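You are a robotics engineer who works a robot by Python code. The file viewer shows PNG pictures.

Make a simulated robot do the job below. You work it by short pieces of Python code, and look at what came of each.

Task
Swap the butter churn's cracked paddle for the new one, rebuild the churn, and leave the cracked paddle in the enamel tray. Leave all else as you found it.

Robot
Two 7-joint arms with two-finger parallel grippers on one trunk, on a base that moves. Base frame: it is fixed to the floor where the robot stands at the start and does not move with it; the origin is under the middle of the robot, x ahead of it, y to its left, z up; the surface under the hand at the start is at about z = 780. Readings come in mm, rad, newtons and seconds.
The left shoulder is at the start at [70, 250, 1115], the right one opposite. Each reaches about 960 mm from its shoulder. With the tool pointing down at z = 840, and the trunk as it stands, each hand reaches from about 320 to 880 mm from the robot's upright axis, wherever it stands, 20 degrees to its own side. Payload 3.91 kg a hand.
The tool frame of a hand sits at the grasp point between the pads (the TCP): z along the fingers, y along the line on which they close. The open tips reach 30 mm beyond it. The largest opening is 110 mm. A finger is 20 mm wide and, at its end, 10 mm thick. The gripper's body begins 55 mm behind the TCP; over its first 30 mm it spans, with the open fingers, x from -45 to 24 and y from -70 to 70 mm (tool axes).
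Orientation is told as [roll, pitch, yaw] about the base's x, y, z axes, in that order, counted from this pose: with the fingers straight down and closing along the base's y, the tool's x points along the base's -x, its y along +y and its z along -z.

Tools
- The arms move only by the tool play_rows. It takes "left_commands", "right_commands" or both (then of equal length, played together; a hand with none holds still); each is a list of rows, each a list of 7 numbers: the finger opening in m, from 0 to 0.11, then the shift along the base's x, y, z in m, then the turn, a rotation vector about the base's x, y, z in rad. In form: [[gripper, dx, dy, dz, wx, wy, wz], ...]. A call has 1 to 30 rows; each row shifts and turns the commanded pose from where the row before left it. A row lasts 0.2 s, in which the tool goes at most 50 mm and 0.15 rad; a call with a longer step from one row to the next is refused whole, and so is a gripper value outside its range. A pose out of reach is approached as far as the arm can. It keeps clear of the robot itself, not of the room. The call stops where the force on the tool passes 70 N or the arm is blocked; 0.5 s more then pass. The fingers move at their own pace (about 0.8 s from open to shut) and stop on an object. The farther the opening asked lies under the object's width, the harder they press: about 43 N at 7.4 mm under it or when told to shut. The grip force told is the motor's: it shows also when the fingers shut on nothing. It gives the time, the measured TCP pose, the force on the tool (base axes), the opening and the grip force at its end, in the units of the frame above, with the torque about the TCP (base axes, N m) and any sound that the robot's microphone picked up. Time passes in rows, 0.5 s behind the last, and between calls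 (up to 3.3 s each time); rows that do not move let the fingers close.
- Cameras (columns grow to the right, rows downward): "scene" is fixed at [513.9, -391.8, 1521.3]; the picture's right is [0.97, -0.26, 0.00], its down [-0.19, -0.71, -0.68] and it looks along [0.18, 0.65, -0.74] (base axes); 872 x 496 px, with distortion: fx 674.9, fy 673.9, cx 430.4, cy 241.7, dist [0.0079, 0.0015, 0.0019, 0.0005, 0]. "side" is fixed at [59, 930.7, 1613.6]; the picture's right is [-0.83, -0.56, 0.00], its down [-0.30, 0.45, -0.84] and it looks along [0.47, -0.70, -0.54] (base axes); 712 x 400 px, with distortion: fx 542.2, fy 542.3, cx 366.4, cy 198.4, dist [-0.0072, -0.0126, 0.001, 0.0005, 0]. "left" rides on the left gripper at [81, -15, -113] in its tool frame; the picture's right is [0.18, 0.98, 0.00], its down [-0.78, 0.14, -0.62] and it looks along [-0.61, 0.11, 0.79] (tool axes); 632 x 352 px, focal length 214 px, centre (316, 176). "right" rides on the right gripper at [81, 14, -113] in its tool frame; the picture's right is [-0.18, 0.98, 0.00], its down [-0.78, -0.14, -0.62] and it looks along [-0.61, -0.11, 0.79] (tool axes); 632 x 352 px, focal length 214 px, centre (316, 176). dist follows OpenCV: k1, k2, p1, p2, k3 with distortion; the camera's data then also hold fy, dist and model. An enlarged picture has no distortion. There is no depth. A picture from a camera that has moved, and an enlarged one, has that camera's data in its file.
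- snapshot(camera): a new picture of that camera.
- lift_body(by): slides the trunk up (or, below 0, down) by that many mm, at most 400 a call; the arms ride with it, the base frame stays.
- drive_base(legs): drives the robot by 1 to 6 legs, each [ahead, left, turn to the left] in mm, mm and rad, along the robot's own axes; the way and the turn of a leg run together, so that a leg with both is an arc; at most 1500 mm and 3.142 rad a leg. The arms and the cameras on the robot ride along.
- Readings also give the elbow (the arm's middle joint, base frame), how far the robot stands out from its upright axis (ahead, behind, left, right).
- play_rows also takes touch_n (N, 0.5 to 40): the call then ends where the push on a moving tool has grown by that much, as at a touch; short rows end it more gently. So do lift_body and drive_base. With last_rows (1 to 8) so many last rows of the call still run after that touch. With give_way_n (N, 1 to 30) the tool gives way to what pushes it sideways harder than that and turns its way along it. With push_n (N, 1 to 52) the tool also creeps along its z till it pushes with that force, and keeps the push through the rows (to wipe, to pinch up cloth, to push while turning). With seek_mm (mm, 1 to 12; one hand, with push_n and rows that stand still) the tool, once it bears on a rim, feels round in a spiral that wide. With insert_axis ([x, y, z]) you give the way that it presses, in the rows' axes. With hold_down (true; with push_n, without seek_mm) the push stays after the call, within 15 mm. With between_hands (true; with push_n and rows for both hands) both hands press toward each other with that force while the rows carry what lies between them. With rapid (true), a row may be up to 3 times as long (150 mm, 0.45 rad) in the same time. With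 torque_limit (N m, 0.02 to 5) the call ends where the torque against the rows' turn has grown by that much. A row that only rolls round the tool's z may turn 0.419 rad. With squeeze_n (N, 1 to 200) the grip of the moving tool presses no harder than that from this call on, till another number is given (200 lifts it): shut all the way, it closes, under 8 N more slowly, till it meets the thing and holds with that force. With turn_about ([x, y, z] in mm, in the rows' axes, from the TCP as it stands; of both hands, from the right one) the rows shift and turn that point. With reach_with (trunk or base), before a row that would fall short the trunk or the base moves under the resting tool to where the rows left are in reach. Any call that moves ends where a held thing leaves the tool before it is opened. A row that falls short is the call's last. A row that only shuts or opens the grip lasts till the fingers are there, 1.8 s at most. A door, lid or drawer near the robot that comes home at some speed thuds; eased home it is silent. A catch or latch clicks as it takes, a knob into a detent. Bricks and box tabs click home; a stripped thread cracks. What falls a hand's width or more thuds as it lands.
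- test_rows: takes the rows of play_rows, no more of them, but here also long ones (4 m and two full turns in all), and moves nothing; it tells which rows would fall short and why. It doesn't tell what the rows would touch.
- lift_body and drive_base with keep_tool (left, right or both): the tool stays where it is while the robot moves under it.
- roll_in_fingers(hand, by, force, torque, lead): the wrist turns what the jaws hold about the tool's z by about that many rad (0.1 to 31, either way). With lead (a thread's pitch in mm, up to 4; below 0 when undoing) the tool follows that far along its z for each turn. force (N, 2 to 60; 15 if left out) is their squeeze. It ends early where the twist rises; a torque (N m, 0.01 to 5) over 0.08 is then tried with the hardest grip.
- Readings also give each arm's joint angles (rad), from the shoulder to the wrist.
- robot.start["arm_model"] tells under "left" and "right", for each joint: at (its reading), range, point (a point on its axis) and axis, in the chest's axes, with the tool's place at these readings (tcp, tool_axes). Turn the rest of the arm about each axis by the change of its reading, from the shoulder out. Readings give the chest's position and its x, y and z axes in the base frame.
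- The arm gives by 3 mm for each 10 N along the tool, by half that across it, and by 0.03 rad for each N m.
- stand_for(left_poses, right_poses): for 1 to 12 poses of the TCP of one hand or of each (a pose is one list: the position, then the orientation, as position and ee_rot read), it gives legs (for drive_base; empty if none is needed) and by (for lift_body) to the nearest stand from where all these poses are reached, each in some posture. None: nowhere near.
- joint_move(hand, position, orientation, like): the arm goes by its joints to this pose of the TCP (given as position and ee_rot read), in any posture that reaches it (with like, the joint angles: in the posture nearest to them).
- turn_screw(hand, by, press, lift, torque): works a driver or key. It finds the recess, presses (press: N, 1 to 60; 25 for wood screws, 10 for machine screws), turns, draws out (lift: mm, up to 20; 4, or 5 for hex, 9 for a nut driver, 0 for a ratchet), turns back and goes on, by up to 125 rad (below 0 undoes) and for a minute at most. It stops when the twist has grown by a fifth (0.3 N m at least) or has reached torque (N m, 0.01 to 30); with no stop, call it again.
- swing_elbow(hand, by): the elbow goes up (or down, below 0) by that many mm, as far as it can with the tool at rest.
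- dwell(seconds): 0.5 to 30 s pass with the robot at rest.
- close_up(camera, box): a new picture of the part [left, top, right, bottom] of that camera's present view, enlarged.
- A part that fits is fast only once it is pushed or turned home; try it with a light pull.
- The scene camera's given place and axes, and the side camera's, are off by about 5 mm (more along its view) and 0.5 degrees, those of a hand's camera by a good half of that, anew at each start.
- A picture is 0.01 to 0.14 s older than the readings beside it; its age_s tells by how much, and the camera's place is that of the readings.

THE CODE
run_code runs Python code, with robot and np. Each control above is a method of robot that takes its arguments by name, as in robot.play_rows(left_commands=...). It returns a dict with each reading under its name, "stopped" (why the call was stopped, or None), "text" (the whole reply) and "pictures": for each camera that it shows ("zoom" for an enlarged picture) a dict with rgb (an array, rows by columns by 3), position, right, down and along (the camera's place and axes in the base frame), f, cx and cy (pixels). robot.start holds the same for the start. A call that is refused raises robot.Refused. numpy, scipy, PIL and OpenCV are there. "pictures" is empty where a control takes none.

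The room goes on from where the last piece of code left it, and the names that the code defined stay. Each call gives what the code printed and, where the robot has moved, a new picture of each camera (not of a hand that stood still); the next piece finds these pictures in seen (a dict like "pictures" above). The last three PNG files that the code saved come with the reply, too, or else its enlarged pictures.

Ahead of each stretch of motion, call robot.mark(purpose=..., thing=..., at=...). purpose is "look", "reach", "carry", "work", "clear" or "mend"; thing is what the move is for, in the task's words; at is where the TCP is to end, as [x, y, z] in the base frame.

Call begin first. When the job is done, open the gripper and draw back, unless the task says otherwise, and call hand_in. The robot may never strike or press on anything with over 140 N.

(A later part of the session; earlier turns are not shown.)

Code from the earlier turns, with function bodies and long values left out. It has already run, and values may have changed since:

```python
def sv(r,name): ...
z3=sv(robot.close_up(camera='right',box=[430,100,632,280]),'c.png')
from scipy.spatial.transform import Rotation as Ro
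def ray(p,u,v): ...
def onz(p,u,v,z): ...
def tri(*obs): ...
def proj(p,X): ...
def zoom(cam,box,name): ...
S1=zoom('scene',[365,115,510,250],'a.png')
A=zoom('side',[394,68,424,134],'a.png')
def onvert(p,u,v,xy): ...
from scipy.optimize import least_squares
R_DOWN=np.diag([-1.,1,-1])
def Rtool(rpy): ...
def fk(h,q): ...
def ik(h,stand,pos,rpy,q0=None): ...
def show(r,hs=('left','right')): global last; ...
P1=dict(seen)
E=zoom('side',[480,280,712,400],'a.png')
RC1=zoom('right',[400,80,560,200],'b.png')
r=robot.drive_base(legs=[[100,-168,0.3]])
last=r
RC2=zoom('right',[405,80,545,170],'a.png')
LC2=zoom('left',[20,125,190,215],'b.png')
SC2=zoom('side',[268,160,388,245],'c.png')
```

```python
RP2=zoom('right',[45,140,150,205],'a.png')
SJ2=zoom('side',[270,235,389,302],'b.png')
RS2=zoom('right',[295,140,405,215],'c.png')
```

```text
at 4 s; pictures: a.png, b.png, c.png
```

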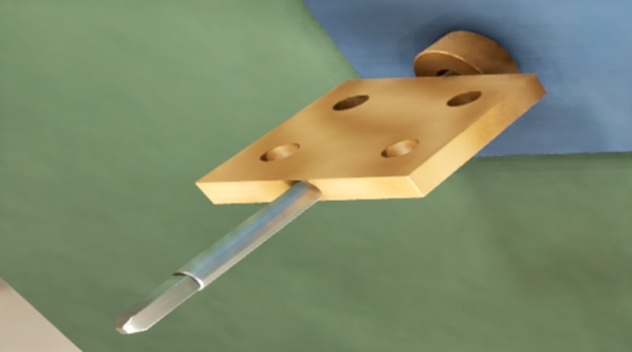

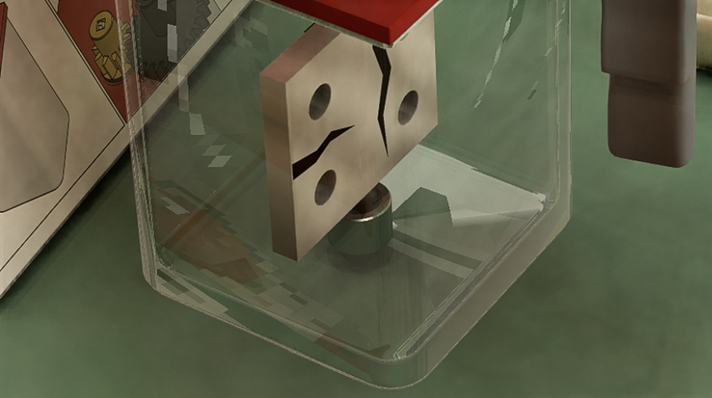

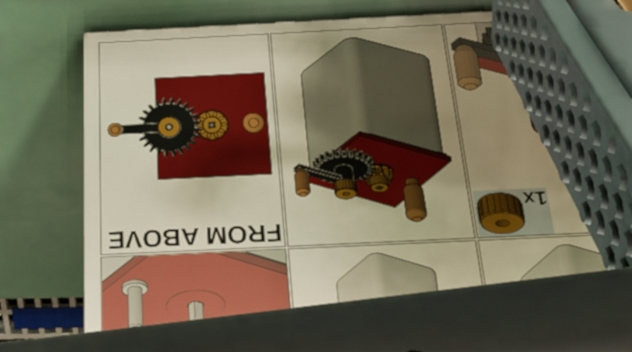

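```python
OBS=[]
def add(cam,p,d,s=1.5):
    for k,uv in d.items(): OBS.append((cam,p,k,np.array(uv,float),s))
CORR={c:np.zeros(6) for c in ('scene','side','left','right')}
def cp(cam,p,c=None):
    c=CORR[cam] if c is None else c
    Rm=np.array([p['right'],p['down'],p['along']],float).T
    U,_,Vt=np.linalg.svd(Rm); Rm=U@Vt
    R2=Rm@Ro.from_rotvec(c[3:]).as_matrix()
    q=dict(p); q['position']=np.array(p['position'])+Rm@c[:3]; q['right'],q['down'],q['along']=R2.T
    return q
PTS={}
def bundle(extra=None,verbose=True):
    names=sorted({o[2] for o in OBS}); cams=list(CORR)
    X0=[]
    for n in names:
        ob=[(cp(c,p),*uv) for c,p,k,uv,s in OBS if k==n]
        X0.append(PTS[n] if n in PTS else tri(*ob)[0])
    x0=np.r_[np.concatenate([CORR[c] for c in cams]),np.ravel(X0)]
    sig={'scene':[4,4,7,.007,.007,.007],'side':[4,4,7,.007,.007,.007],'left':[2.2,2.2,3.5,.004,.004,.004],'right':[2.2,2.2,3.5,.004,.004,.004]}
    def f(x):
        C={c:x[6*i:6*i+6] for i,c in enumerate(cams)}; X=dict(zip(names,x[24:].reshape(-1,3)))
        res=[];cache={}
        for c,p,k,uv,s in OBS:
            if id(p) not in cache: cache[id(p)]=cp(c,p,C[c])
            res.append((proj(cache[id(p)],X[k])-uv)/s)
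        for c,p,Xw,uv,s in FIX:
            if id(p) not in cache: cache[id(p)]=cp(c,p,C[c])
            res.append((proj(cache[id(p)],Xw)-uv)/s)
        for c in cams: res.append(C[c]/sig[c])
        if extra: res.append(np.ravel(extra(X)))
        return np.concatenate(res)
    s=least_squares(f,x0,x_scale='jac',loss='soft_l1',f_scale=2)
    for i,c in enumerate(cams): CORR[c]=s.x[6*i:6*i+6]
    PTS.update(dict(zip(names,s.x[24:].reshape(-1,3))))
    if verbose:
        cov=np.linalg.inv(s.jac.T@s.jac); sd=np.sqrt(np.diag(cov))
        for c in cams: print(c,CORR[c][:3].round(1),np.degrees(CORR[c][3:]).round(2))
        for i,n in enumerate(names): print(n,PTS[n].round(1),'+-',sd[24+3*i:27+3*i].round(1))
        rr=s.fun[:2*(len(OBS)+len(FIX))].reshape(-1,2)
        print('rms',np.sqrt((rr**2).mean()).round(2),[(OBS[i][0],OBS[i][2],rr[i].round(1)) for i in range(len(OBS)) if np.abs(rr[i]).max()>2.2], [rr[i].round(1) for i in range(len(OBS),len(rr))])
FIX=[]
add('scene',S1,dict(nut=(462,256),pin=(410,212),lidknob=(362,36),crank=(540,360),c1=(532,108),c2=(164,185),c3=(675,364),c4=(269,461)))
add('side',SC2,dict(nut=(409,105),pin=(347,205),lidknob=(277,194),crank=(482,9),c1=(146,283),c2=(389,375),c3=(311,148)))
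add('right',RC2,dict(nut=(269,245),pin=(353,225),lidknob=(499,286),c4=(245,32),c2=(562,59),c1=(373,329)),2.5)
add('right',RC1,dict(nut=(283,275),pin=(349,235),c4=(229,138),c2=(478,93)),2.5)
add('right',z3,dict(nut=(455,295),pin=(508,248),c4=(393,158)),2.5)
add('left',LC2,dict(nut=(305,249),crank=(47,228),c4=(343,38)),2.5)
add('side',A,dict(ntop=(361,33),nb1=(318,210),nb2=(336,212),nb3=(377,152),nb4=(395,153),nb5=(333,350)))
add('right',RP2,dict(ntop=(123,329),nb1=(423,196),nb2=(410,176),nb3=(214,204),nb4=(195,183),nb5=(535,73)),2.5)
bundle()

from scipy.spatial.transform import Slerp
from scipy.interpolate import PchipInterpolator
def pose(h,r=None):
    r=last if r is None else r
    return np.array(r[h+'_position'],float),Rtool(r[h+'_ee_rot'])
def rpy(R): return Ro.from_matrix(R@R_DOWN.T).as_euler('xyz')
def path(h,wps,grip,vmax=42.,wmax=0.13,n=None,start=None,ease=True):
    """wps: list of (pos, rpy or None). A smooth curve through them -> rows."""
    p0,R0=pose(h) if start is None else start
    P=[p0];Rs=[R0]
    for p,o in wps:
        P.append(np.array(p,float)); Rs.append(Rs[-1] if o is None else (Rtool(o) if np.ndim(o)==1 else np.array(o)))
    P=np.array(P); rot=Ro.from_matrix(Rs)
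    seg=[max(np.linalg.norm(P[i+1]-P[i])/vmax,(rot[i+1]*rot[i].inv()).magnitude()/wmax,1e-3) for i in range(len(P)-1)]
    T=np.r_[0,np.cumsum(seg)]; fp=PchipInterpolator(T,P); fr=Slerp(T,rot)
    N=n or max(1,int(np.ceil(T[-1]))+(2 if ease and T[-1]>1.5 else 0))
    while True:
        w=np.ones(N)
        if ease and N>=4: w[0]=w[-1]=0.35; w[1]=w[-2]=0.75
        t=np.clip(np.r_[0,np.cumsum(w)]/w.sum()*T[-1],0,T[-1])
        pp=fp(t); rr=fr(t); dp=np.diff(pp,axis=0); dr=(rr[1:]*rr[:-1].inv()).as_rotvec()
        if np.linalg.norm(dp,axis=1).max()<49.5 and np.linalg.norm(dr,axis=1).max()<0.148: break
        N+=1
    g=np.broadcast_to(grip,(N,)) if np.ndim(grip)==0 else np.linspace(grip[0],grip[1],N)
    return [[float(g[i])/1000,*(dp[i]/1000).tolist(),*dr[i].tolist()] for i in range(N)]
def still(g,n): return [[g/1000,0,0,0,0,0,0] for _ in range(n)]
def pad(a,b):
    n=max(len(a),len(b)); return a+still(a[-1][0]*1000,n-len(a)), b+still(b[-1][0]*1000,n-len(b))
lrows=path('left',[((600,190,1130),(0,0,-0.6))],(110,60))
rrows=path('right',[((660,-380,1090),(0,0,0.3))],110)
lrows,rrows=pad(lrows,rrows); print(len(lrows))
print(robot.test_rows(left_commands=lrows,right_commands=rrows)['text'])
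```

```text
scene [ 1.2  1.7 -1.9] [-0.34  0.09  0.08]
side [-3.1 -0.4 -0.8] [-0.19 -0.24  0.36]
left [1.1 0.4 2.2] [-0.03  0.13 -0.02]
right [ 0.5 -1.  -3.8] [-0.03  0.07 -0.27]
c1 [734.2 252.6 958. ] +- [2.4 1.9 3.1]
c2 [601.4 247.2 957.4] +- [2.1 1.8 2.9]
c3 [741.7 120.7 957.6] +- [2.4 2.  3. ]
c4 [607.6 113.7 957.1] +- [2.  1.7 2.9]
crank [ 676.7   65.7 1029.8] +- [2.1 1.9 2.6]
lidknob [ 669.6  232.3 1017.7] +- [2.2 1.9 2.8]
nb1 [ 915.3 -554.8  898.7] +- [7.3 9.4 7.3]
nb2 [ 902.9 -553.7  900.6] +- [7.1 9.4 7.3]
nb3 [ 933.7 -653.3  896.3] +- [ 9.5 13.8  9.2]
nb4 [ 921.3 -653.2  898.1] +- [ 9.4 13.9  9.2]
nb5 [ 901.8 -553.6  816.7] +- [6.4 8.3 7.4]
ntop [ 922.2 -609.   983.5] +- [10.1 14.1  8.5]
nut [ 673.1  131.8 1010.6] +- [2.1 1.7 2.7]
pin [671.1 183.2 984.3] +- [2.1 1.8 2.8]
rms 1.13 [('scene', 'lidknob', array([2.4, 0.5])), ('right', 'lidknob', array([ 8.5, -4.2]))] []
10
every row is in reach
at 4 s; pictures: scene, side
```

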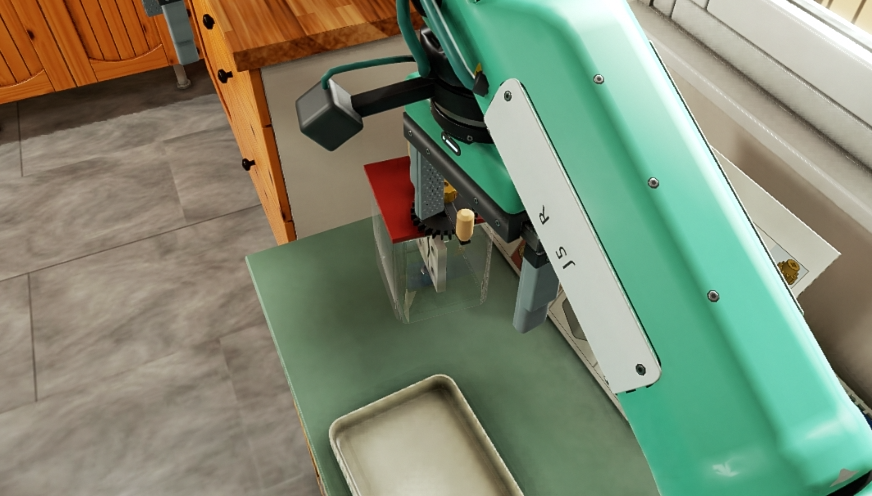

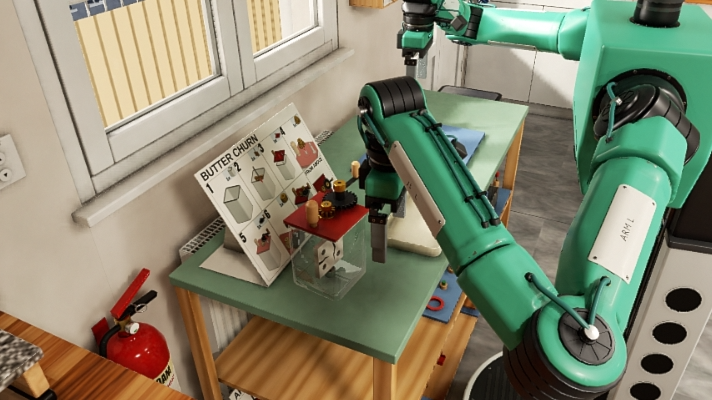

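```python
lrows=path('left',[((650,160,1110),(0,0,-0.35))],(110,75))
rrows=path('right',[((660,-380,1090),(0,0,0.3))],110)
lrows,rrows=pad(lrows,rrows)
robot.mark(purpose='reach',thing='churn nut',at=[650,160,1110])
r=robot.play_rows(left_commands=lrows,right_commands=rrows); show(r); r3=r; P3=r['pictures']
def zat(cam,X,w,name,p=None):
    p=robot.snapshot(camera=cam)['pictures'][cam] if p is None else p
    u,v=proj(cp(cam,p),X); H,W=p['rgb'].shape[:2]; h=w*H/W
    u=np.clip(u,w/2,W-w/2); v=np.clip(v,h/2,H-h/2)
    return zoom(cam,[u-w/2,v-h/2,u+w/2,v+h/2],name)
L3=zat('left',(672,165,990),200,'a.png')
R3=zat('right',(922,-609,900),170,'b.png')
```

```text
t 7.5 stopped: None
left [646.7, 158.4, 1110.2] [0.003, 0.0, -0.346] F [1.2, 0.4, 0.9] T [0.02, 0.0, -0.03] gap 74.7 gf 0.0 q [1.424, 0.588, -1.281, 1.733, 1.477, -1.794, 0.469]
right [657.0, -381.4, 1091.5] [0.0, 0.002, 0.301] F [-1.1, 0.5, -0.1] T [0.01, 0.02, 0.0] gap 110.0 gf 0.0 q [1.374, 1.354, -1.302, 2.192, -1.562, 1.656, -2.309]
at 8 s; pictures: scene, right, left, side, a.png, b.png
```

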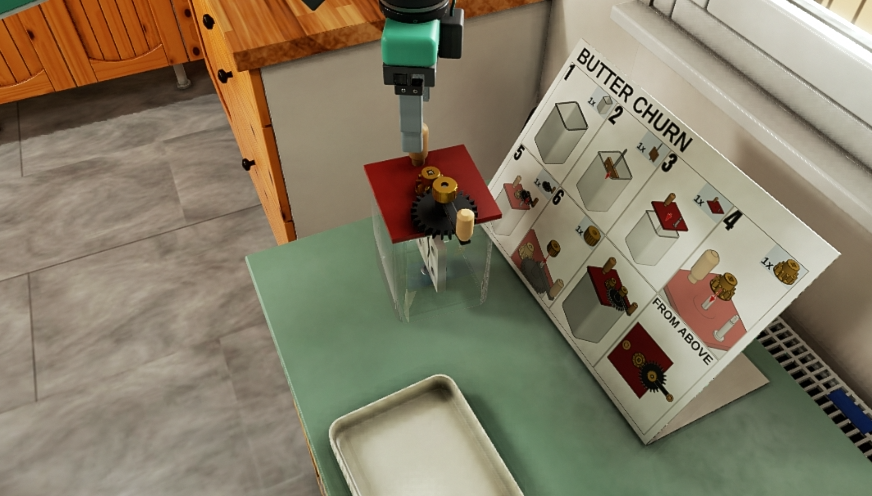

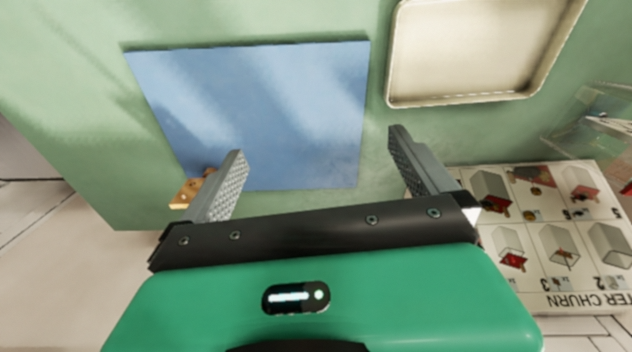

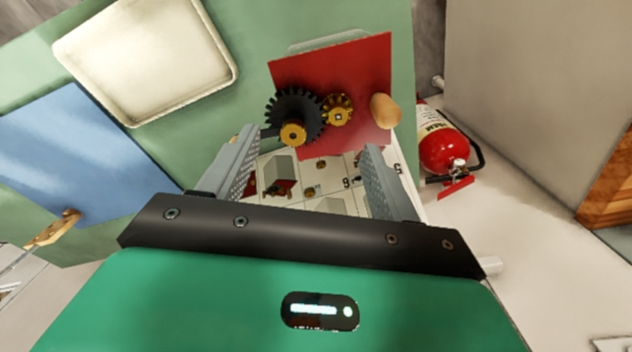

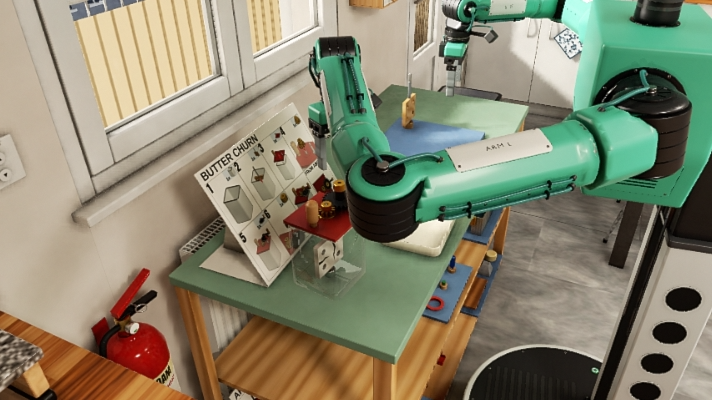

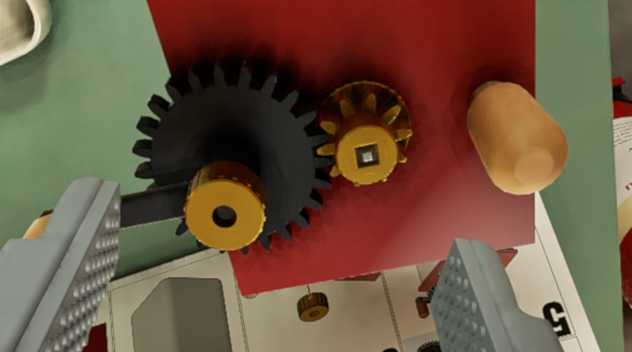

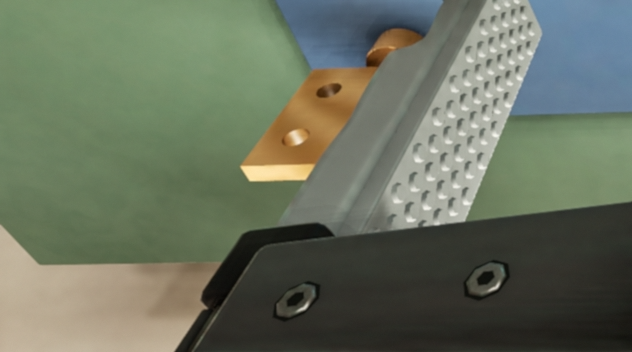

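```python
L3a=zoom('left',[255,80,361,150],'a.png')
L3b=zoom('left',[225,25,425,165],'b.png')
S3=zoom('scene',[345,85,490,168],'c.png')
print(r['text'][-330:])
```

```text
443]
right joints allow a turn about the tool's z of: [5.236, -0.698]
trunk travel left (down, up): [-701.0, 239.0]
robot x, y, heading: [125.7, -150.1, 0.297]
stands out: [645.0, 290.0, 534.0, 713.0]
chest position: [127.8, -149.9, 1264.8]
chest axes: [[0.9552, 0.2961, -0.0035], [-0.2961, 0.9552, 0.0008], [0.0036, 0.0003, 1.0]]
at 8 s; pictures: a.png, b.png, c.png
```

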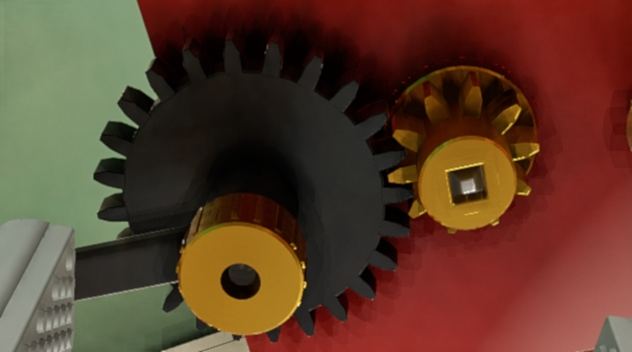

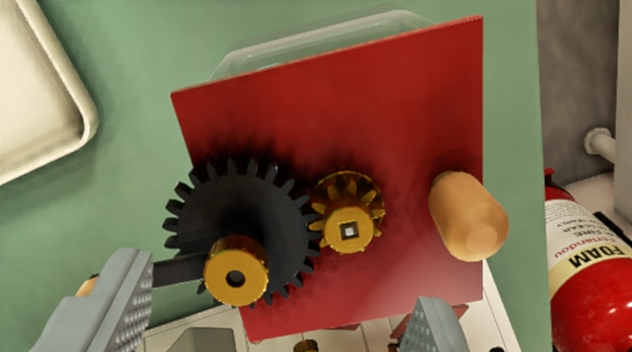

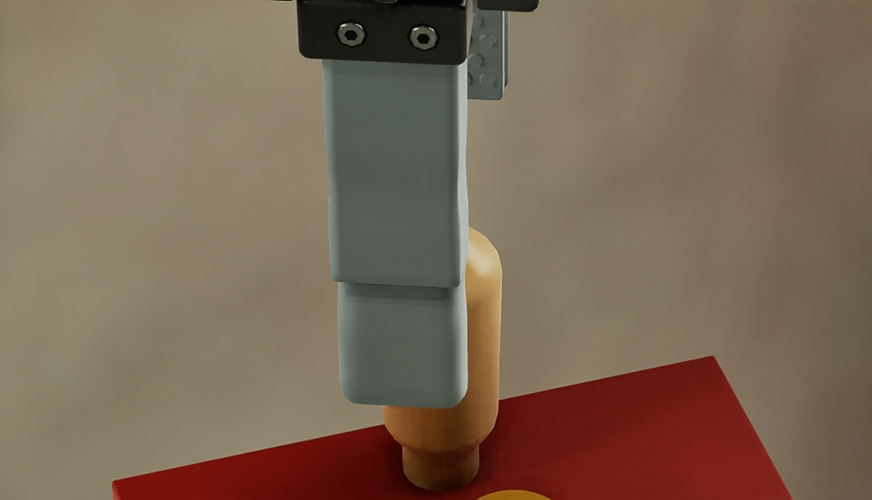

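```python
def tool2w(h,r,v):
    p,R=pose(h,r); return p+R@np.array(v,float)
OBS[:]=[o for o in OBS if not(o[0]=='right' and o[2]=='lidknob')]
add('left',L3a,dict(nut=(241,279),pin=(466,184)),2.0)
add('left',L3b,dict(c4=(172,95),c2=(482,19),c3=(248,340),c1=(482,301),lidknob=(482,238)),1.5)
add('right',R3,dict(nb3=(249,181),nb4=(241,165)),2.0)
g=r3['left_finger_gap']/2
for v in [(10,-g,30),(10,g,30),(-10,g,30),(0,-g-10,30)]:
    X=tool2w('left',r3,v); print(v,proj(cp('left',L3),X).round(),proj(cp('scene',S3),X).round())
FIX.append(('scene',S3,tool2w('left',r3,(-10,g,30)),np.array((502,99.)),3))
FIX.append(('scene',S3,tool2w('left',r3,(0,-g-9.5,29.5)),np.array((402,407.)),3))
bundle()
for v in [(10,-g,30),(10,g,30),(-10,g,30),(0,-g-10,30)]:
    X=tool2w('left',r3,v); print(v,proj(cp('left',L3),X).round(),proj(cp('scene',S3),X).round())
La=zoom('left',[190,110,296,170],'a.png')
Lb=zoom('left',[330,130,436,190],'b.png')
LP3=zoom('left',[0,200,106,285],'c.png')
```

```text
(10, -37.35, 30) [124. 175.] [336. 365.]
(10, 37.35, 30) [449. 230.] [381.  99.]
(-10, 37.35, 30) [424. 300.] [491. 105.]
(0, -47.35, 30) [ 78. 209.] [388. 407.]
scene [-0.7  1.1  1.5] [-0.35  0.07  0.06]
side [-3.4  0.9  0.9] [-0.15 -0.16  0.35]
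left [0.  0.1 2.3] [0.03 0.22 0.  ]
right [ 1.4 -1.8 -3.6] [ 0.06  0.1  -0.22]
c1 [732.1 252.9 958.5] +- [1.  1.5 1.6]
c2 [599.9 247.2 957.8] +- [0.7 1.3 1.5]
c3 [738.9 120.9 958.3] +- [1.1 1.4 1.6]
c4 [606.1 114.4 957.7] +- [0.8 1.1 1.5]
crank [ 674.6   66.6 1030.1] +- [0.8 1.2 1.3]
lidknob [ 666.6  233.4 1018.1] +- [0.7 1.4 1.3]
nb1 [ 909.4 -548.6  901.9] +- [3.7 4.3 3.7]
nb2 [ 897.  -547.5  903.8] +- [3.7 4.3 3.7]
nb3 [ 926.2 -643.9  900.9] +- [3.4 2.9 3.3]
nb4 [ 913.8 -644.   902.3] +- [3.3 2.9 3.3]
nb5 [ 896.3 -548.   820.1] +- [3.4 4.  3.7]
ntop [ 914.8 -600.1  987.1] +- [4.9 6.  4.2]
nut [ 671.1  132.3 1010.9] +- [0.7 1.2 1.3]
pin [669.  183.3 984.6] +- [0.7 1.3 1.4]
rms 0.51 [('right', 'c4', array([2.3, 0.6]))] [array([0.3, 1.5]), array([-0.5, -1.2])]
(10, -37.35, 30) [127. 177.] [347. 366.]
(10, 37.35, 30) [453. 232.] [392.  98.]
(-10, 37.35, 30) [427. 302.] [503. 104.]
(0, -47.35, 30) [ 81. 210.] [400. 408.]
at 8 s; pictures: a.png, b.png, c.png
```

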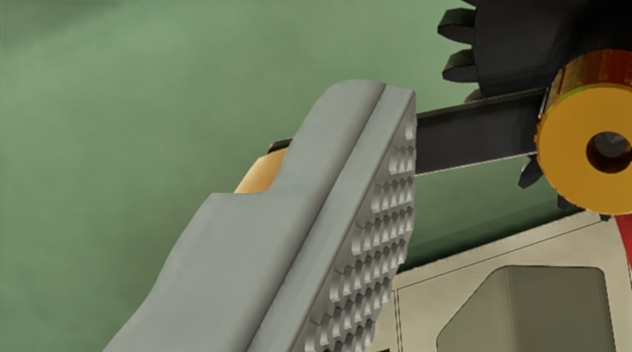

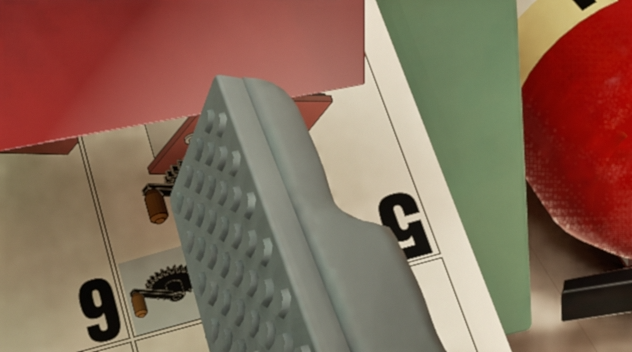

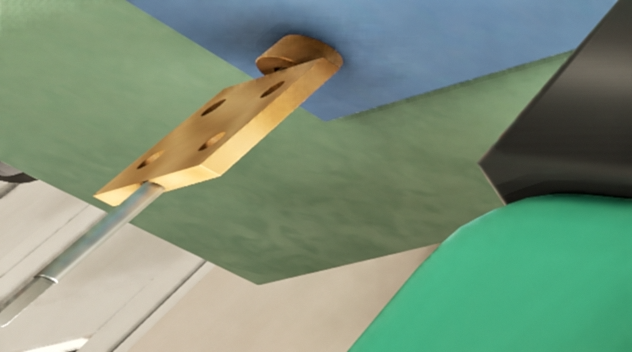

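```python
g2=g+0.6
FIX.append(('left',La,tool2w('left',r3,(9.7,-g2,29.5)),np.array((416,90.)),5))
FIX.append(('left',Lb,tool2w('left',r3,(9.7,g2,29.5)),np.array((217,74.)),5))
FIX.append(('left',Lb,tool2w('left',r3,(-9.7,g2,29.5)),np.array((171,199.)),6))
add('left',LP3,dict(nb1=(221,175),nb2=(202,165),nb4=(93,196)),3)
bundle()
YAW=-1.52
n=PTS['nut']
robot.mark(purpose='reach',thing='churn nut',at=[n[0],n[1],1058])
rows=path('left',[((n[0]-3,n[1]+4,1080),(0,0,YAW+0.25)),((n[0],n[1],1058),(0,0,YAW))],(75,50))
r=robot.play_rows(left_commands=rows); show(r,['left']); r4=r; P4=r['pictures']
L4=zat('left',n,106,'a.png')
L4b=zat('left',(668,190,985),280,'b.png')
S4=zat('scene',n+[0,0,15],145,'c.png')
```

```text
scene [-0.3  0.7  2.1] [-0.38  0.05  0.02]
side [ 2.2 -3.5  7.7] [-0.38 -0.46  0.23]
left [ 0.9 -1.1  3.6] [-0.12  0.03 -0.03]
right [ 0.9 -1.9 -1. ] [ 0.01  0.36 -0.33]
c1 [731.7 252.5 958.4] +- [0.9 0.9 1.3]
c2 [599.9 246.6 958.1] +- [0.6 0.8 1.2]
c3 [739.  121.3 957.7] +- [1.  0.8 1.3]
c4 [606.3 114.6 957.3] +- [0.6 0.6 1.1]
crank [ 674.8   66.8 1029.8] +- [0.7 0.7 1. ]
lidknob [ 666.4  233.1 1018. ] +- [0.6 0.7 1. ]
nb1 [ 916.5 -550.2  895.3] +- [2.8 4.  2.8]
nb2 [ 904.6 -549.7  896.7] +- [2.8 4.  2.9]
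nb3 [ 933.3 -645.1  894.6] +- [2.6 2.8 2.6]
nb4 [ 921.3 -645.8  895.6] +- [2.3 2.8 2.4]
nb5 [ 901.9 -547.5  814.9] +- [2.9 3.9 3.3]
ntop [ 923.4 -604.1  979.8] +- [4.3 6.  3.6]
nut [ 671.1  132.5 1010.5] +- [0.6 0.5 0.9]
pin [669.  183.3 984.4] +- [0.6 0.6 1. ]
rms 0.58 [('right', 'c4', array([2.7, 0.7]))] [array([0.4, 1.1]), array([-0.5, -1.4]), array([ 0.2, -0.7]), array([-0.1, -0.3]), array([-0.3,  0.1])]
t 10.6 stopped: None
left [672.0, 133.1, 1057.7] [-0.004, 0.005, -1.518] F [-0.3, -0.2, 0.4] T [-0.04, 0.01, -0.01] gap 50.2 gf 0.0 q [1.389, 0.511, -1.365, 1.648, 1.419, -1.7, -0.71]
at 11 s; pictures: scene, left, side, a.png, b.png, c.png
```

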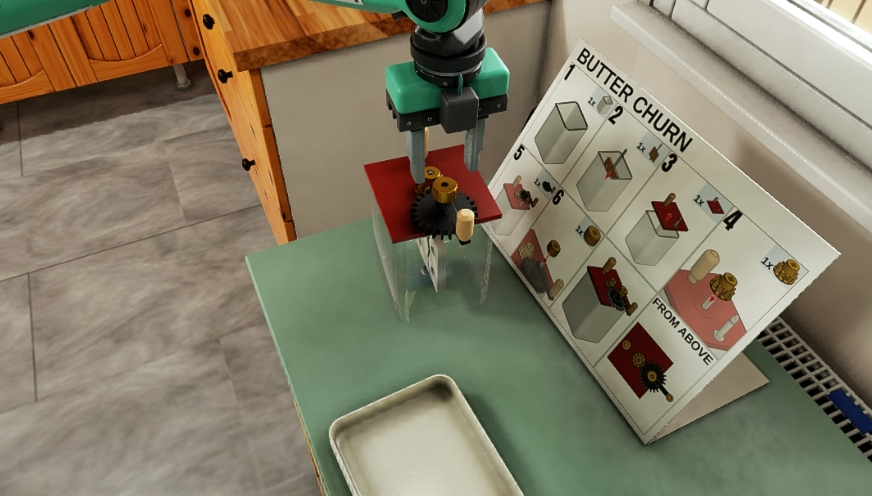

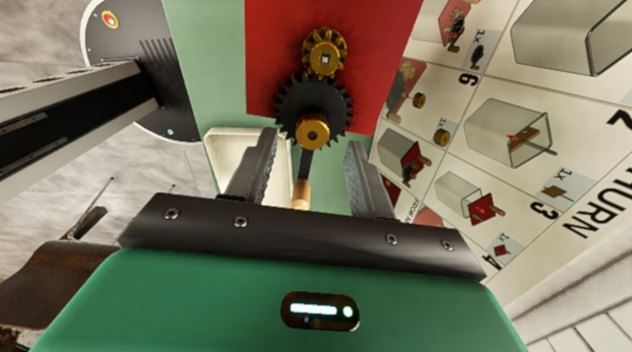

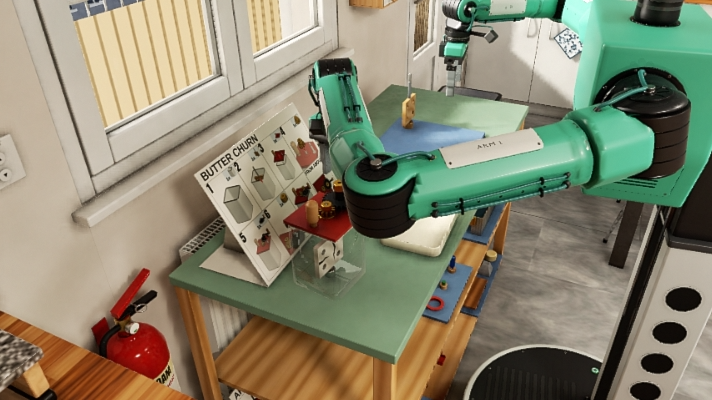

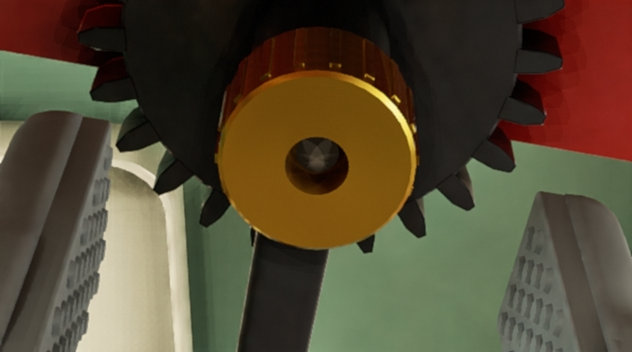

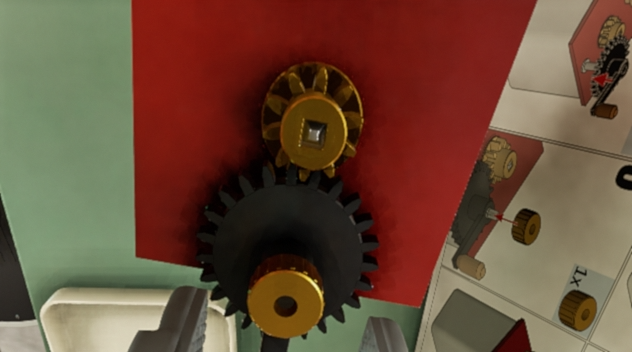

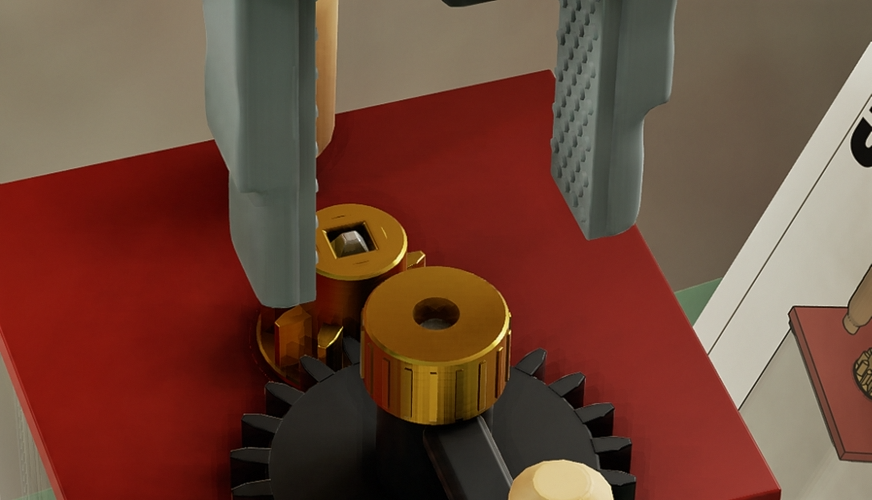

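```python
add('left',L4,dict(nut=(316.5,165)),2.0)
add('left',L4b,dict(pin=(314,132),c4=(136,257),c3=(420,307)),1.2)
add('scene',S4,dict(nut=(436,313),pin=(350,240)),2.0)
g2=r4['left_finger_gap']/2+0.6
FIX.append(('scene',S4,tool2w('left',r4,(-9.7,-g2,29.5)),np.array((315,302.)),3))
FIX.append(('scene',S4,tool2w('left',r4,(-9.7,g2,29.5)),np.array((587,239.)),3))
FIX.append(('scene',S4,tool2w('left',r4,(9.7,g2,29.5)),np.array((552,177.)),4))
FIX.append(('left',L4,tool2w('left',r4,(9.7,-g2,29.5)),np.array((111,121.)),5))
FIX.append(('left',L4,tool2w('left',r4,(9.7,g2,29.5)),np.array((538,191.)),5))
bundle()
n=PTS['nut']; s4=cp('scene',S4)
print('nut dia',np.linalg.norm(onz(s4,360,325,n[2]-1)-onz(s4,511,308,n[2]-1)))
e=onz(s4,436,361,n[2]); print('nut front top',e,'bottom',onvert(s4,436,424,e))
print('hole',np.linalg.norm(onz(s4,413,315,n[2])-onz(s4,459,311,n[2])))
print('post top',tri((s4,434,322),(cp('left',L4),317,154)))
```

```text
scene [-0.4  0.9  1.8] [-0.36  0.08  0.02]
side [ 1.9 -3.3  7.2] [-0.41 -0.49  0.28]
left [ 1.7 -0.1  4.3] [ 0.07  0.05 -0.05]
right [ 1.2 -2.1 -0.1] [-0.01  0.41 -0.31]
c1 [732.5 253.5 957.8] +- [0.7 0.8 1. ]
c2 [600.5 247.5 957.3] +- [0.5 0.6 0.9]
c3 [739.6 121.7 957.1] +- [0.6 0.5 0.9]
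c4 [606.6 115.1 956.8] +- [0.4 0.4 0.7]
crank [ 675.4   67.6 1029. ] +- [0.5 0.6 0.7]
lidknob [ 667.1  233.9 1017.4] +- [0.5 0.6 0.8]
nb1 [ 917.5 -549.8  893.7] +- [2.7 4.  2.6]
nb2 [ 905.6 -549.3  895.1] +- [2.6 4.  2.6]
nb3 [ 934.4 -644.8  893. ] +- [2.4 2.8 2.3]
nb4 [ 922.4 -645.5  893.9] +- [2.1 2.7 2.1]
nb5 [ 902.9 -547.   813.3] +- [2.8 3.9 3.1]
ntop [ 924.3 -603.8  978.3] +- [4.2 6.  3.4]
nut [ 671.9  133.2 1009.6] +- [0.3 0.3 0.5]
pin [669.6 184.6 983.4] +- [0.3 0.4 0.7]
rms 0.69 [('side', 'c3', array([ 2.2, -0.1])), ('right', 'c4', array([2.8, 0.7]))] [array([-0.3,  1.4]), array([-1.1, -1.2]), array([-1.4, -1.9]), array([-1.2, -1.3]), array([-1.1, -0.6]), array([ 0.9, -0.3]), array([0.7, 0.9]), array([ 0.1, -0.9]), array([0.3, 1.6]), array([-0.3,  1.6])]
nut dia 28.200950638138462
nut front top [ 668.46622078  120.70277856 1009.61472907] bottom [668.71856518 120.62632209 993.6073903 ]
hole 8.531468222471096
post top (array([ 671.8,  133.5, 1006.9]), [0.0, 0.0])
at 11 s; pictures: none, as the robot has not moved
```

```python
NUT=np.array([671.9,133.2,1026.0])
robot.mark(purpose='reach',thing='churn nut',at=NUT.tolist())
rows=path('left',[(NUT,(0,0,YAW))],(50,38),vmax=12)+still(18,1)
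r=robot.play_rows(left_commands=rows); show(r,['left'])
r=robot.dwell(seconds=0.5); show(r,['left'])
S5=zat('scene',n,145,'a.png'); L5=zat('left',n,106,'b.png')
```

```text
t 12.4 stopped: None
left [672.2, 131.5, 1025.3] [0.0, -0.003, -1.523] F [1.4, -0.2, 0.1] T [0.01, 0.0, 0.01] gap 26.1 gf 32.1 q [1.342, 0.515, -1.381, 1.644, 1.377, -1.653, -0.721]
t 12.9 stopped: None
left [672.3, 131.5, 1025.3] [-0.002, -0.003, -1.523] F [-0.9, 1.1, -0.1] T [0.01, 0.01, 0.0] gap 26.1 gf 42.2 q [1.342, 0.513, -1.382, 1.641, 1.377, -1.655, -0.721]
at 13 s; pictures: scene, left, side, a.png, b.png
```

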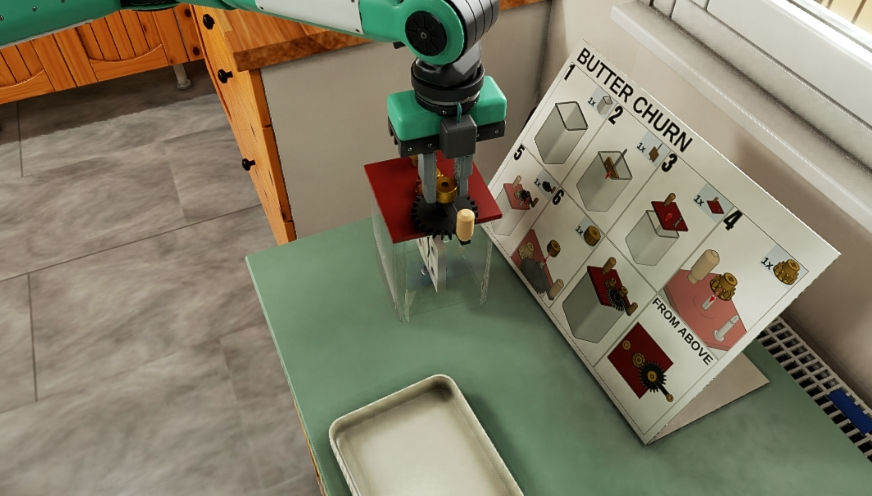

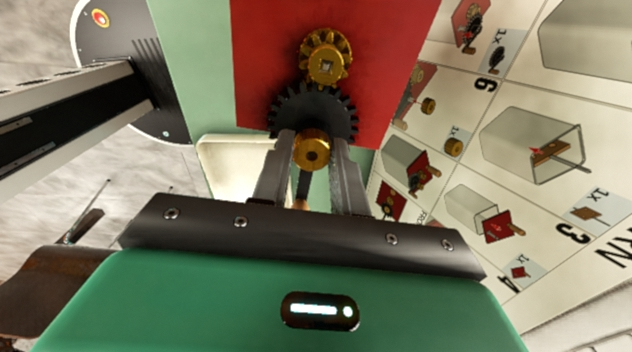

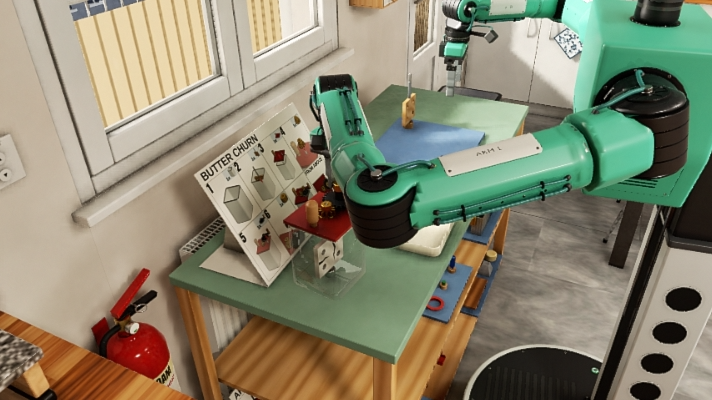

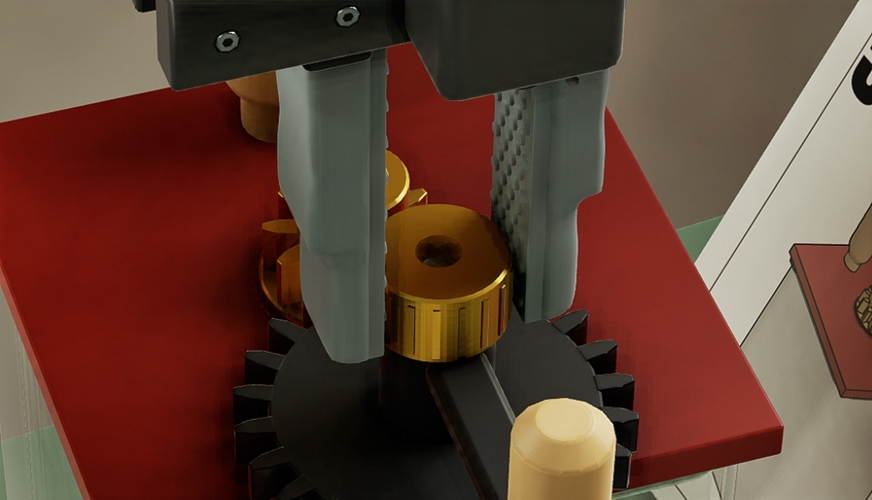

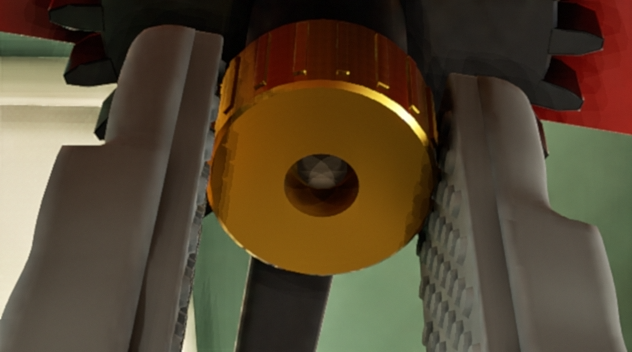

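```python
r5=r
X,e=tri((cp('scene',S5),438,251),(cp('left',L5),321.5,185)); print(X,e)
p,R=pose('left'); print('in tool',R.T@(X-p))
print(r['text'])
```

```text
[ 672.4  132.5 1010. ] [0.3, 0.3]
in tool [ 1.03997562  0.17825751 15.29662299]
time_s: 12.9
left_position: [672.3, 131.5, 1025.3]
left_ee_rot: [-0.002, -0.003, -1.523]
left_contact_force: [-0.9, 1.1, -0.1]
left_mean force: [0.58, 0.55, -0.04]
left_torque: [0.01, 0.01, 0.0]
left_finger_gap: 26.1
left_gripper_force: 42.2
left_joint angles: [1.342, 0.513, -1.382, 1.641, 1.377, -1.655, -0.721]
left_elbow: [398.4, 383.3, 1187.7]
right_position: [656.9, -381.4, 1091.5]
right_ee_rot: [0.0, 0.002, 0.301]
right_contact_force: [-0.3, 0.6, 0.1]
right_mean force: [-0.05, -0.37, 0.1]
right_torque: [0.05, -0.01, -0.01]
right_finger_gap: 110.0
right_gripper_force: 0.0
right_joint angles: [1.374, 1.354, -1.302, 2.192, -1.562, 1.656, -2.309]
right_elbow: [477.1, -706.8, 1251.9]
trunk travel left (down, up): [-701.0, 239.0]
robot x, y, heading: [125.7, -150.0, 0.297]
stands out: [668.0, 290.0, 504.0, 714.0]
chest position: [127.8, -150.0, 1265.3]
chest axes: [[0.9551, 0.2963, -0.0035], [-0.2963, 0.9551, 0.0009], [0.0036, 0.0002, 1.0]]
at 13 s; pictures: none, as the robot has not moved
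```

```python
robot.mark(purpose='work',thing='churn nut',at=[672.2,132.6,1025.5])
rows=[[0.016,0,0,0.00001,0,0,w] for w in (0.02,0.03,0.04,0.05,0.06,0.08,0.1,0.1,0.06)]
r=robot.play_rows(left_commands=rows,torque_limit=0.4,turn_about=[0,1.2,0]); show(r,['left']); print(r['text'][:300])
S6=zat('scene',n,145,'a.png')
```

```text
t 15.9 stopped: None
left [673.7, 133.1, 1026.0] [-0.001, -0.004, -0.985] F [1.4, -1.7, 0.5] T [-0.03, -0.05, -0.02] gap 26.1 gf 42.7 q [1.328, 0.513, -1.358, 1.644, 1.365, -1.669, -0.187]
time_s: 15.9
left_position: [673.7, 133.1, 1026.0]
left_ee_rot: [-0.001, -0.004, -0.985]
left_contact_force: [1.4, -1.7, 0.5]
left_torque: [-0.03, -0.05, -0.02]
left_finger_gap: 26.1
left_gripper_force: 42.7
left_joint angles: [1.328, 0.513, -1.358, 1.644, 1.365, -1.669, -0.187]
left_elbow: [393.9,
at 16 s; pictures: scene, left, side, a.png
```

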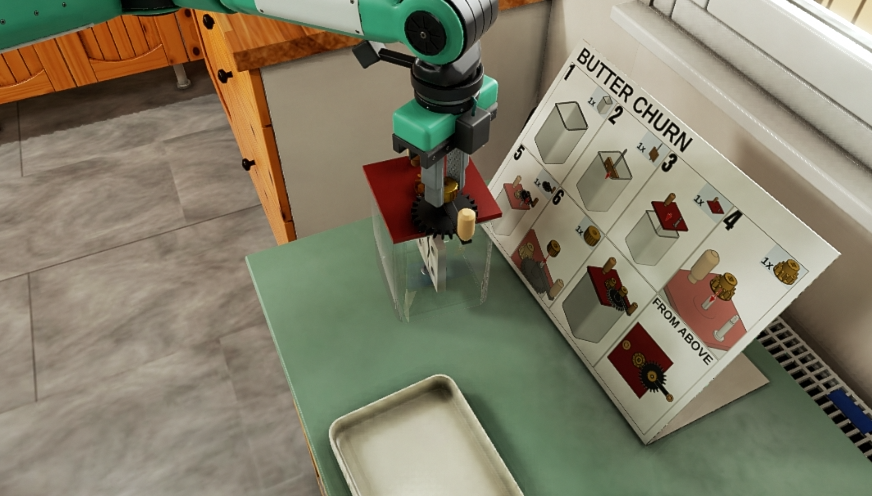

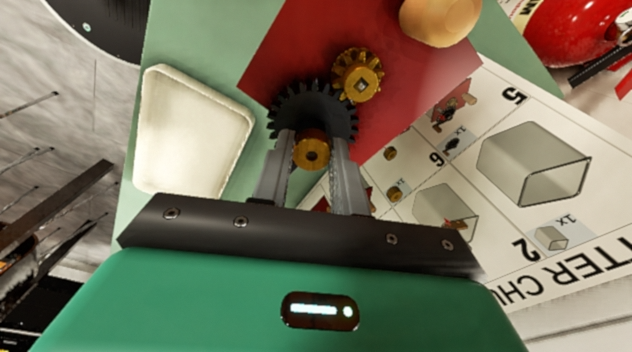

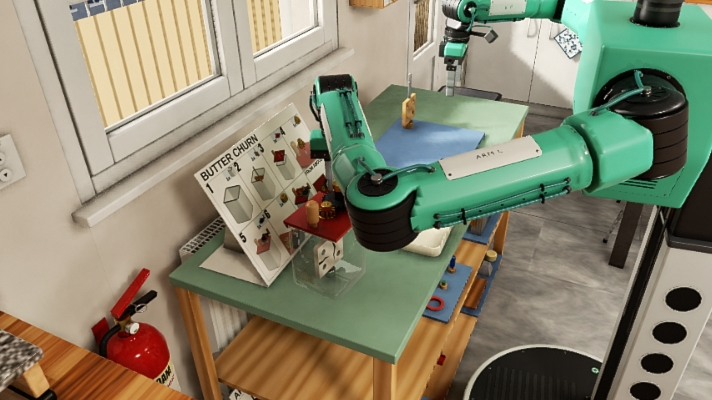

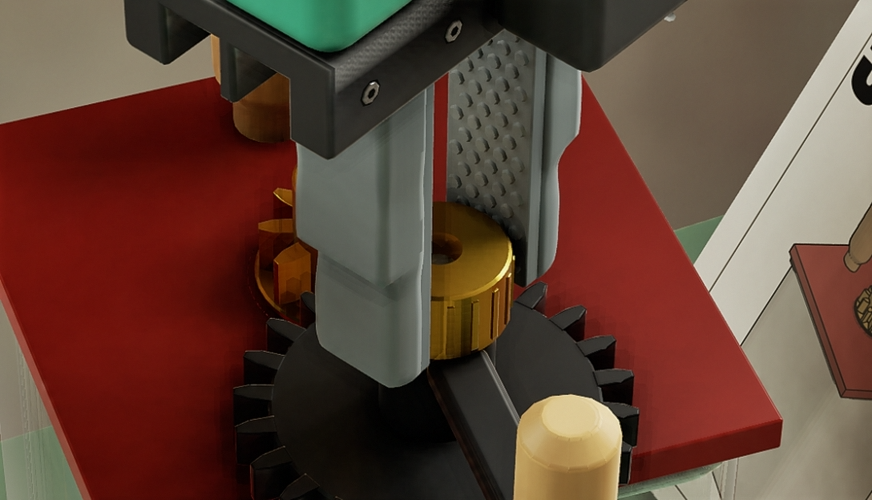

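```python
r=robot.roll_in_fingers(hand='left',by=-13,force=15,lead=-1.25); show(r,['left']); print(r['text'][:400]); print({k:v for k,v in r.items() if not k.startswith(('left','right','text'))})
S7=zat('scene',n,145,'a.png'); L7=zat('left',n,106,'b.png')
```

```text
t 73.9 stopped: None
left [673.2, 134.0, 1030.8] [-0.001, -0.017, -0.539] F [0.1, -0.3, 0.4] T [-0.01, 0.02, 0.01] gap 41.3 gf 0.1 q [1.176, 0.471, -1.141, 1.651, 1.223, -1.806, 0.218]
time_s: 73.9
left_position: [673.2, 134.0, 1030.8]
left_ee_rot: [-0.001, -0.017, -0.539]
left_contact_force: [0.1, -0.3, 0.4]
left_mean force: [0.69, 0.32, 0.08]
left_torque: [-0.01, 0.02, 0.01]
left_finger_gap: 41.3
left_gripper_force: 0.1
left_joint angles: [1.176, 0.471, -1.141, 1.651, 1.223, -1.806, 0.218]
left_elbow: [393.2, 367.4, 1135.9]
right_position: [657.1, -381.6, 1091.3]
right_ee_rot:
{'stopped': None, 'time_s': 73.9, 'trunk travel left (down, up)': [-702.0, 238.0], 'robot x, y, heading': [125.7, -150.0, 0.297], 'stands out': [666.0, 290.0, 496.0, 714.0], 'chest position': [127.1, -150.5, 1267.4], 'chest axes': [[0.9551, 0.2962, -0.0036], [-0.2962, 0.9551, 0.0011], [0.0037, 0.0, 1.0]], 'fingers rolled': -13.003, 'strokes': 6, 'pictures': {}}
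at 74 s; pictures: scene, left, side, a.png, b.png
```

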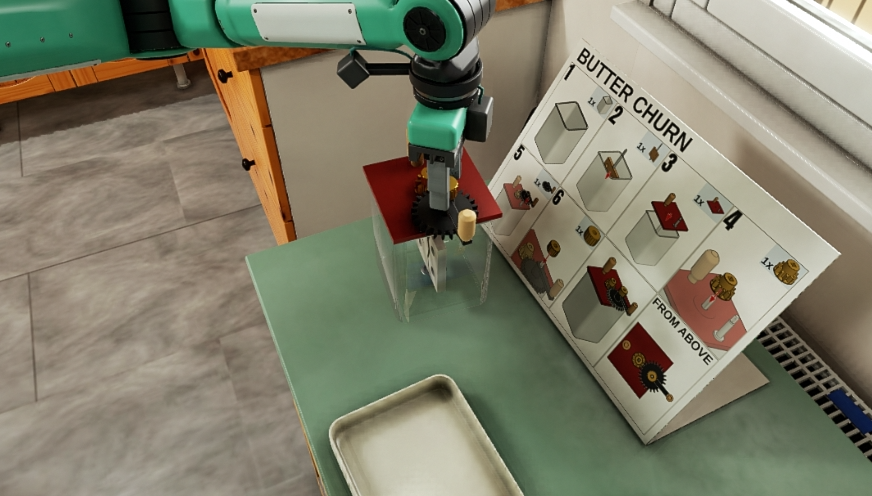

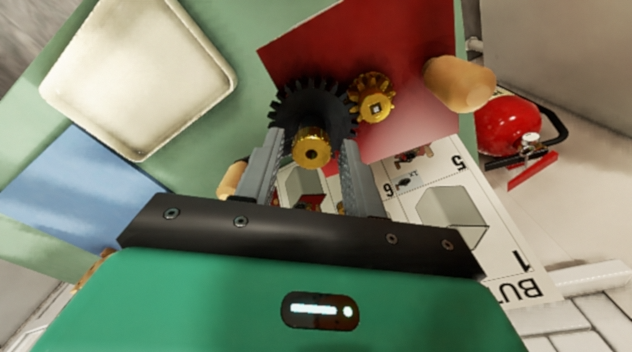

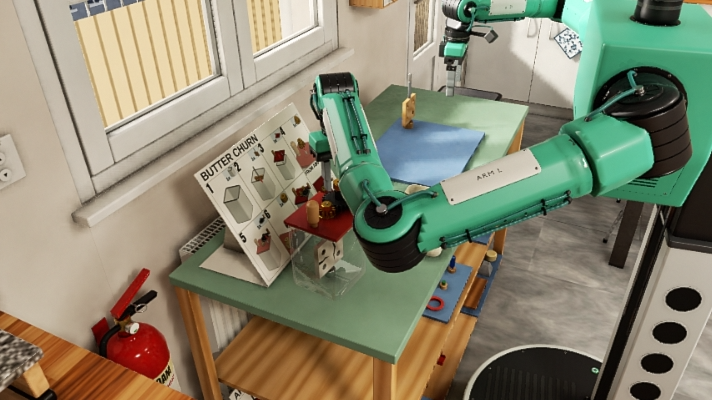

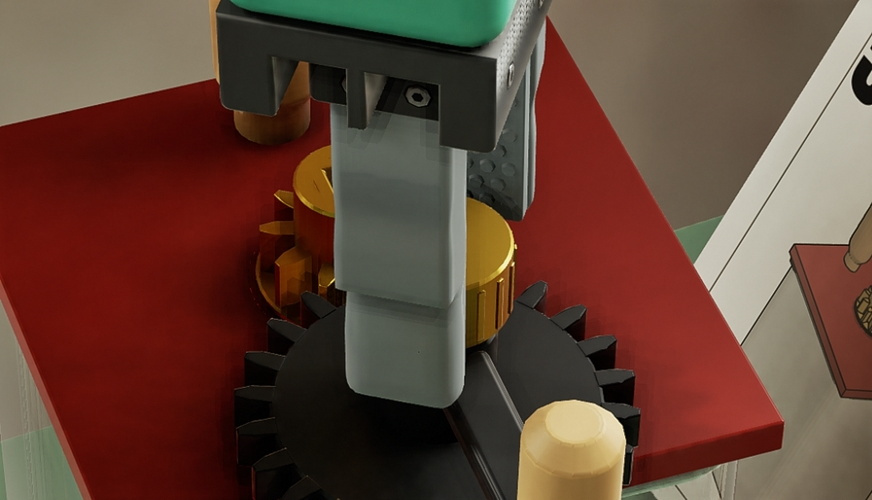

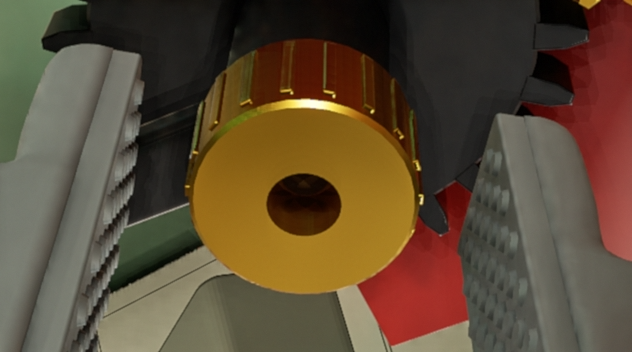

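```python
l7=cp('left',L7); p,R=pose('left')
for z in (1012,1013,1014): X=onz(l7,304,204,z); print(X.round(1),(R.T@(X-p)).round(1), np.linalg.norm(onz(l7,267,204,z)-onz(l7,342,204,z)), np.linalg.norm(onz(l7,188,195,z-1)-onz(l7,420,195,z-1)))
l5=cp('left',L5); print(np.linalg.norm(onz(l5,284,185,1010)-onz(l5,359,185,1010)),np.linalg.norm(onz(l5,207,177,1009)-onz(l5,437,177,1009)))
r=robot.roll_in_fingers(hand='left',by=-22,force=15,lead=-1.4); show(r,['left']); print({k:v for k,v in r.items() if not k.startswith(('left','right','text'))})
S8=zat('scene',n,145,'a.png'); L8=zat('left',n+[0,0,8],106,'b.png')
```

```text
[ 673.6  131.  1012. ] [-1.5 -2.3 18.8] 8.742021284710606 27.11531132472944
[ 673.   131.3 1013. ] [-0.9 -2.4 17.8] 8.672177971036533 26.90039390593819
[ 672.4  131.6 1014. ] [-0.3 -2.5 16.8] 8.60233465736247 26.685476487146957
8.603448373826152 26.476007074327782
t 133.5 stopped: it has come off its thread and is still held
left [673.9, 132.8, 1039.0] [-0.012, 0.008, 1.914] F [0.5, -0.8, -1.1] T [0.01, -0.02, 0.03] gap 25.5 gf 11.8 q [1.054, 0.398, -0.941, 1.651, 1.082, -1.96, 2.609]
{'stopped': 'it has come off its thread and is still held', 'time_s': 133.5, 'trunk travel left (down, up)': [-704.0, 236.0], 'robot x, y, heading': [125.7, -150.0, 0.297], 'stands out': [665.0, 290.0, 472.0, 714.0], 'chest position': [127.8, -150.6, 1269.7], 'chest axes': [[0.9551, 0.2962, -0.0036], [-0.2962, 0.9551, 0.0011], [0.0037, 0.0, 1.0]], 'fingers rolled': -15.01, 'strokes': 6, 'pictures': {}}
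at 134 s; pictures: scene, left, side, a.png, b.png
```

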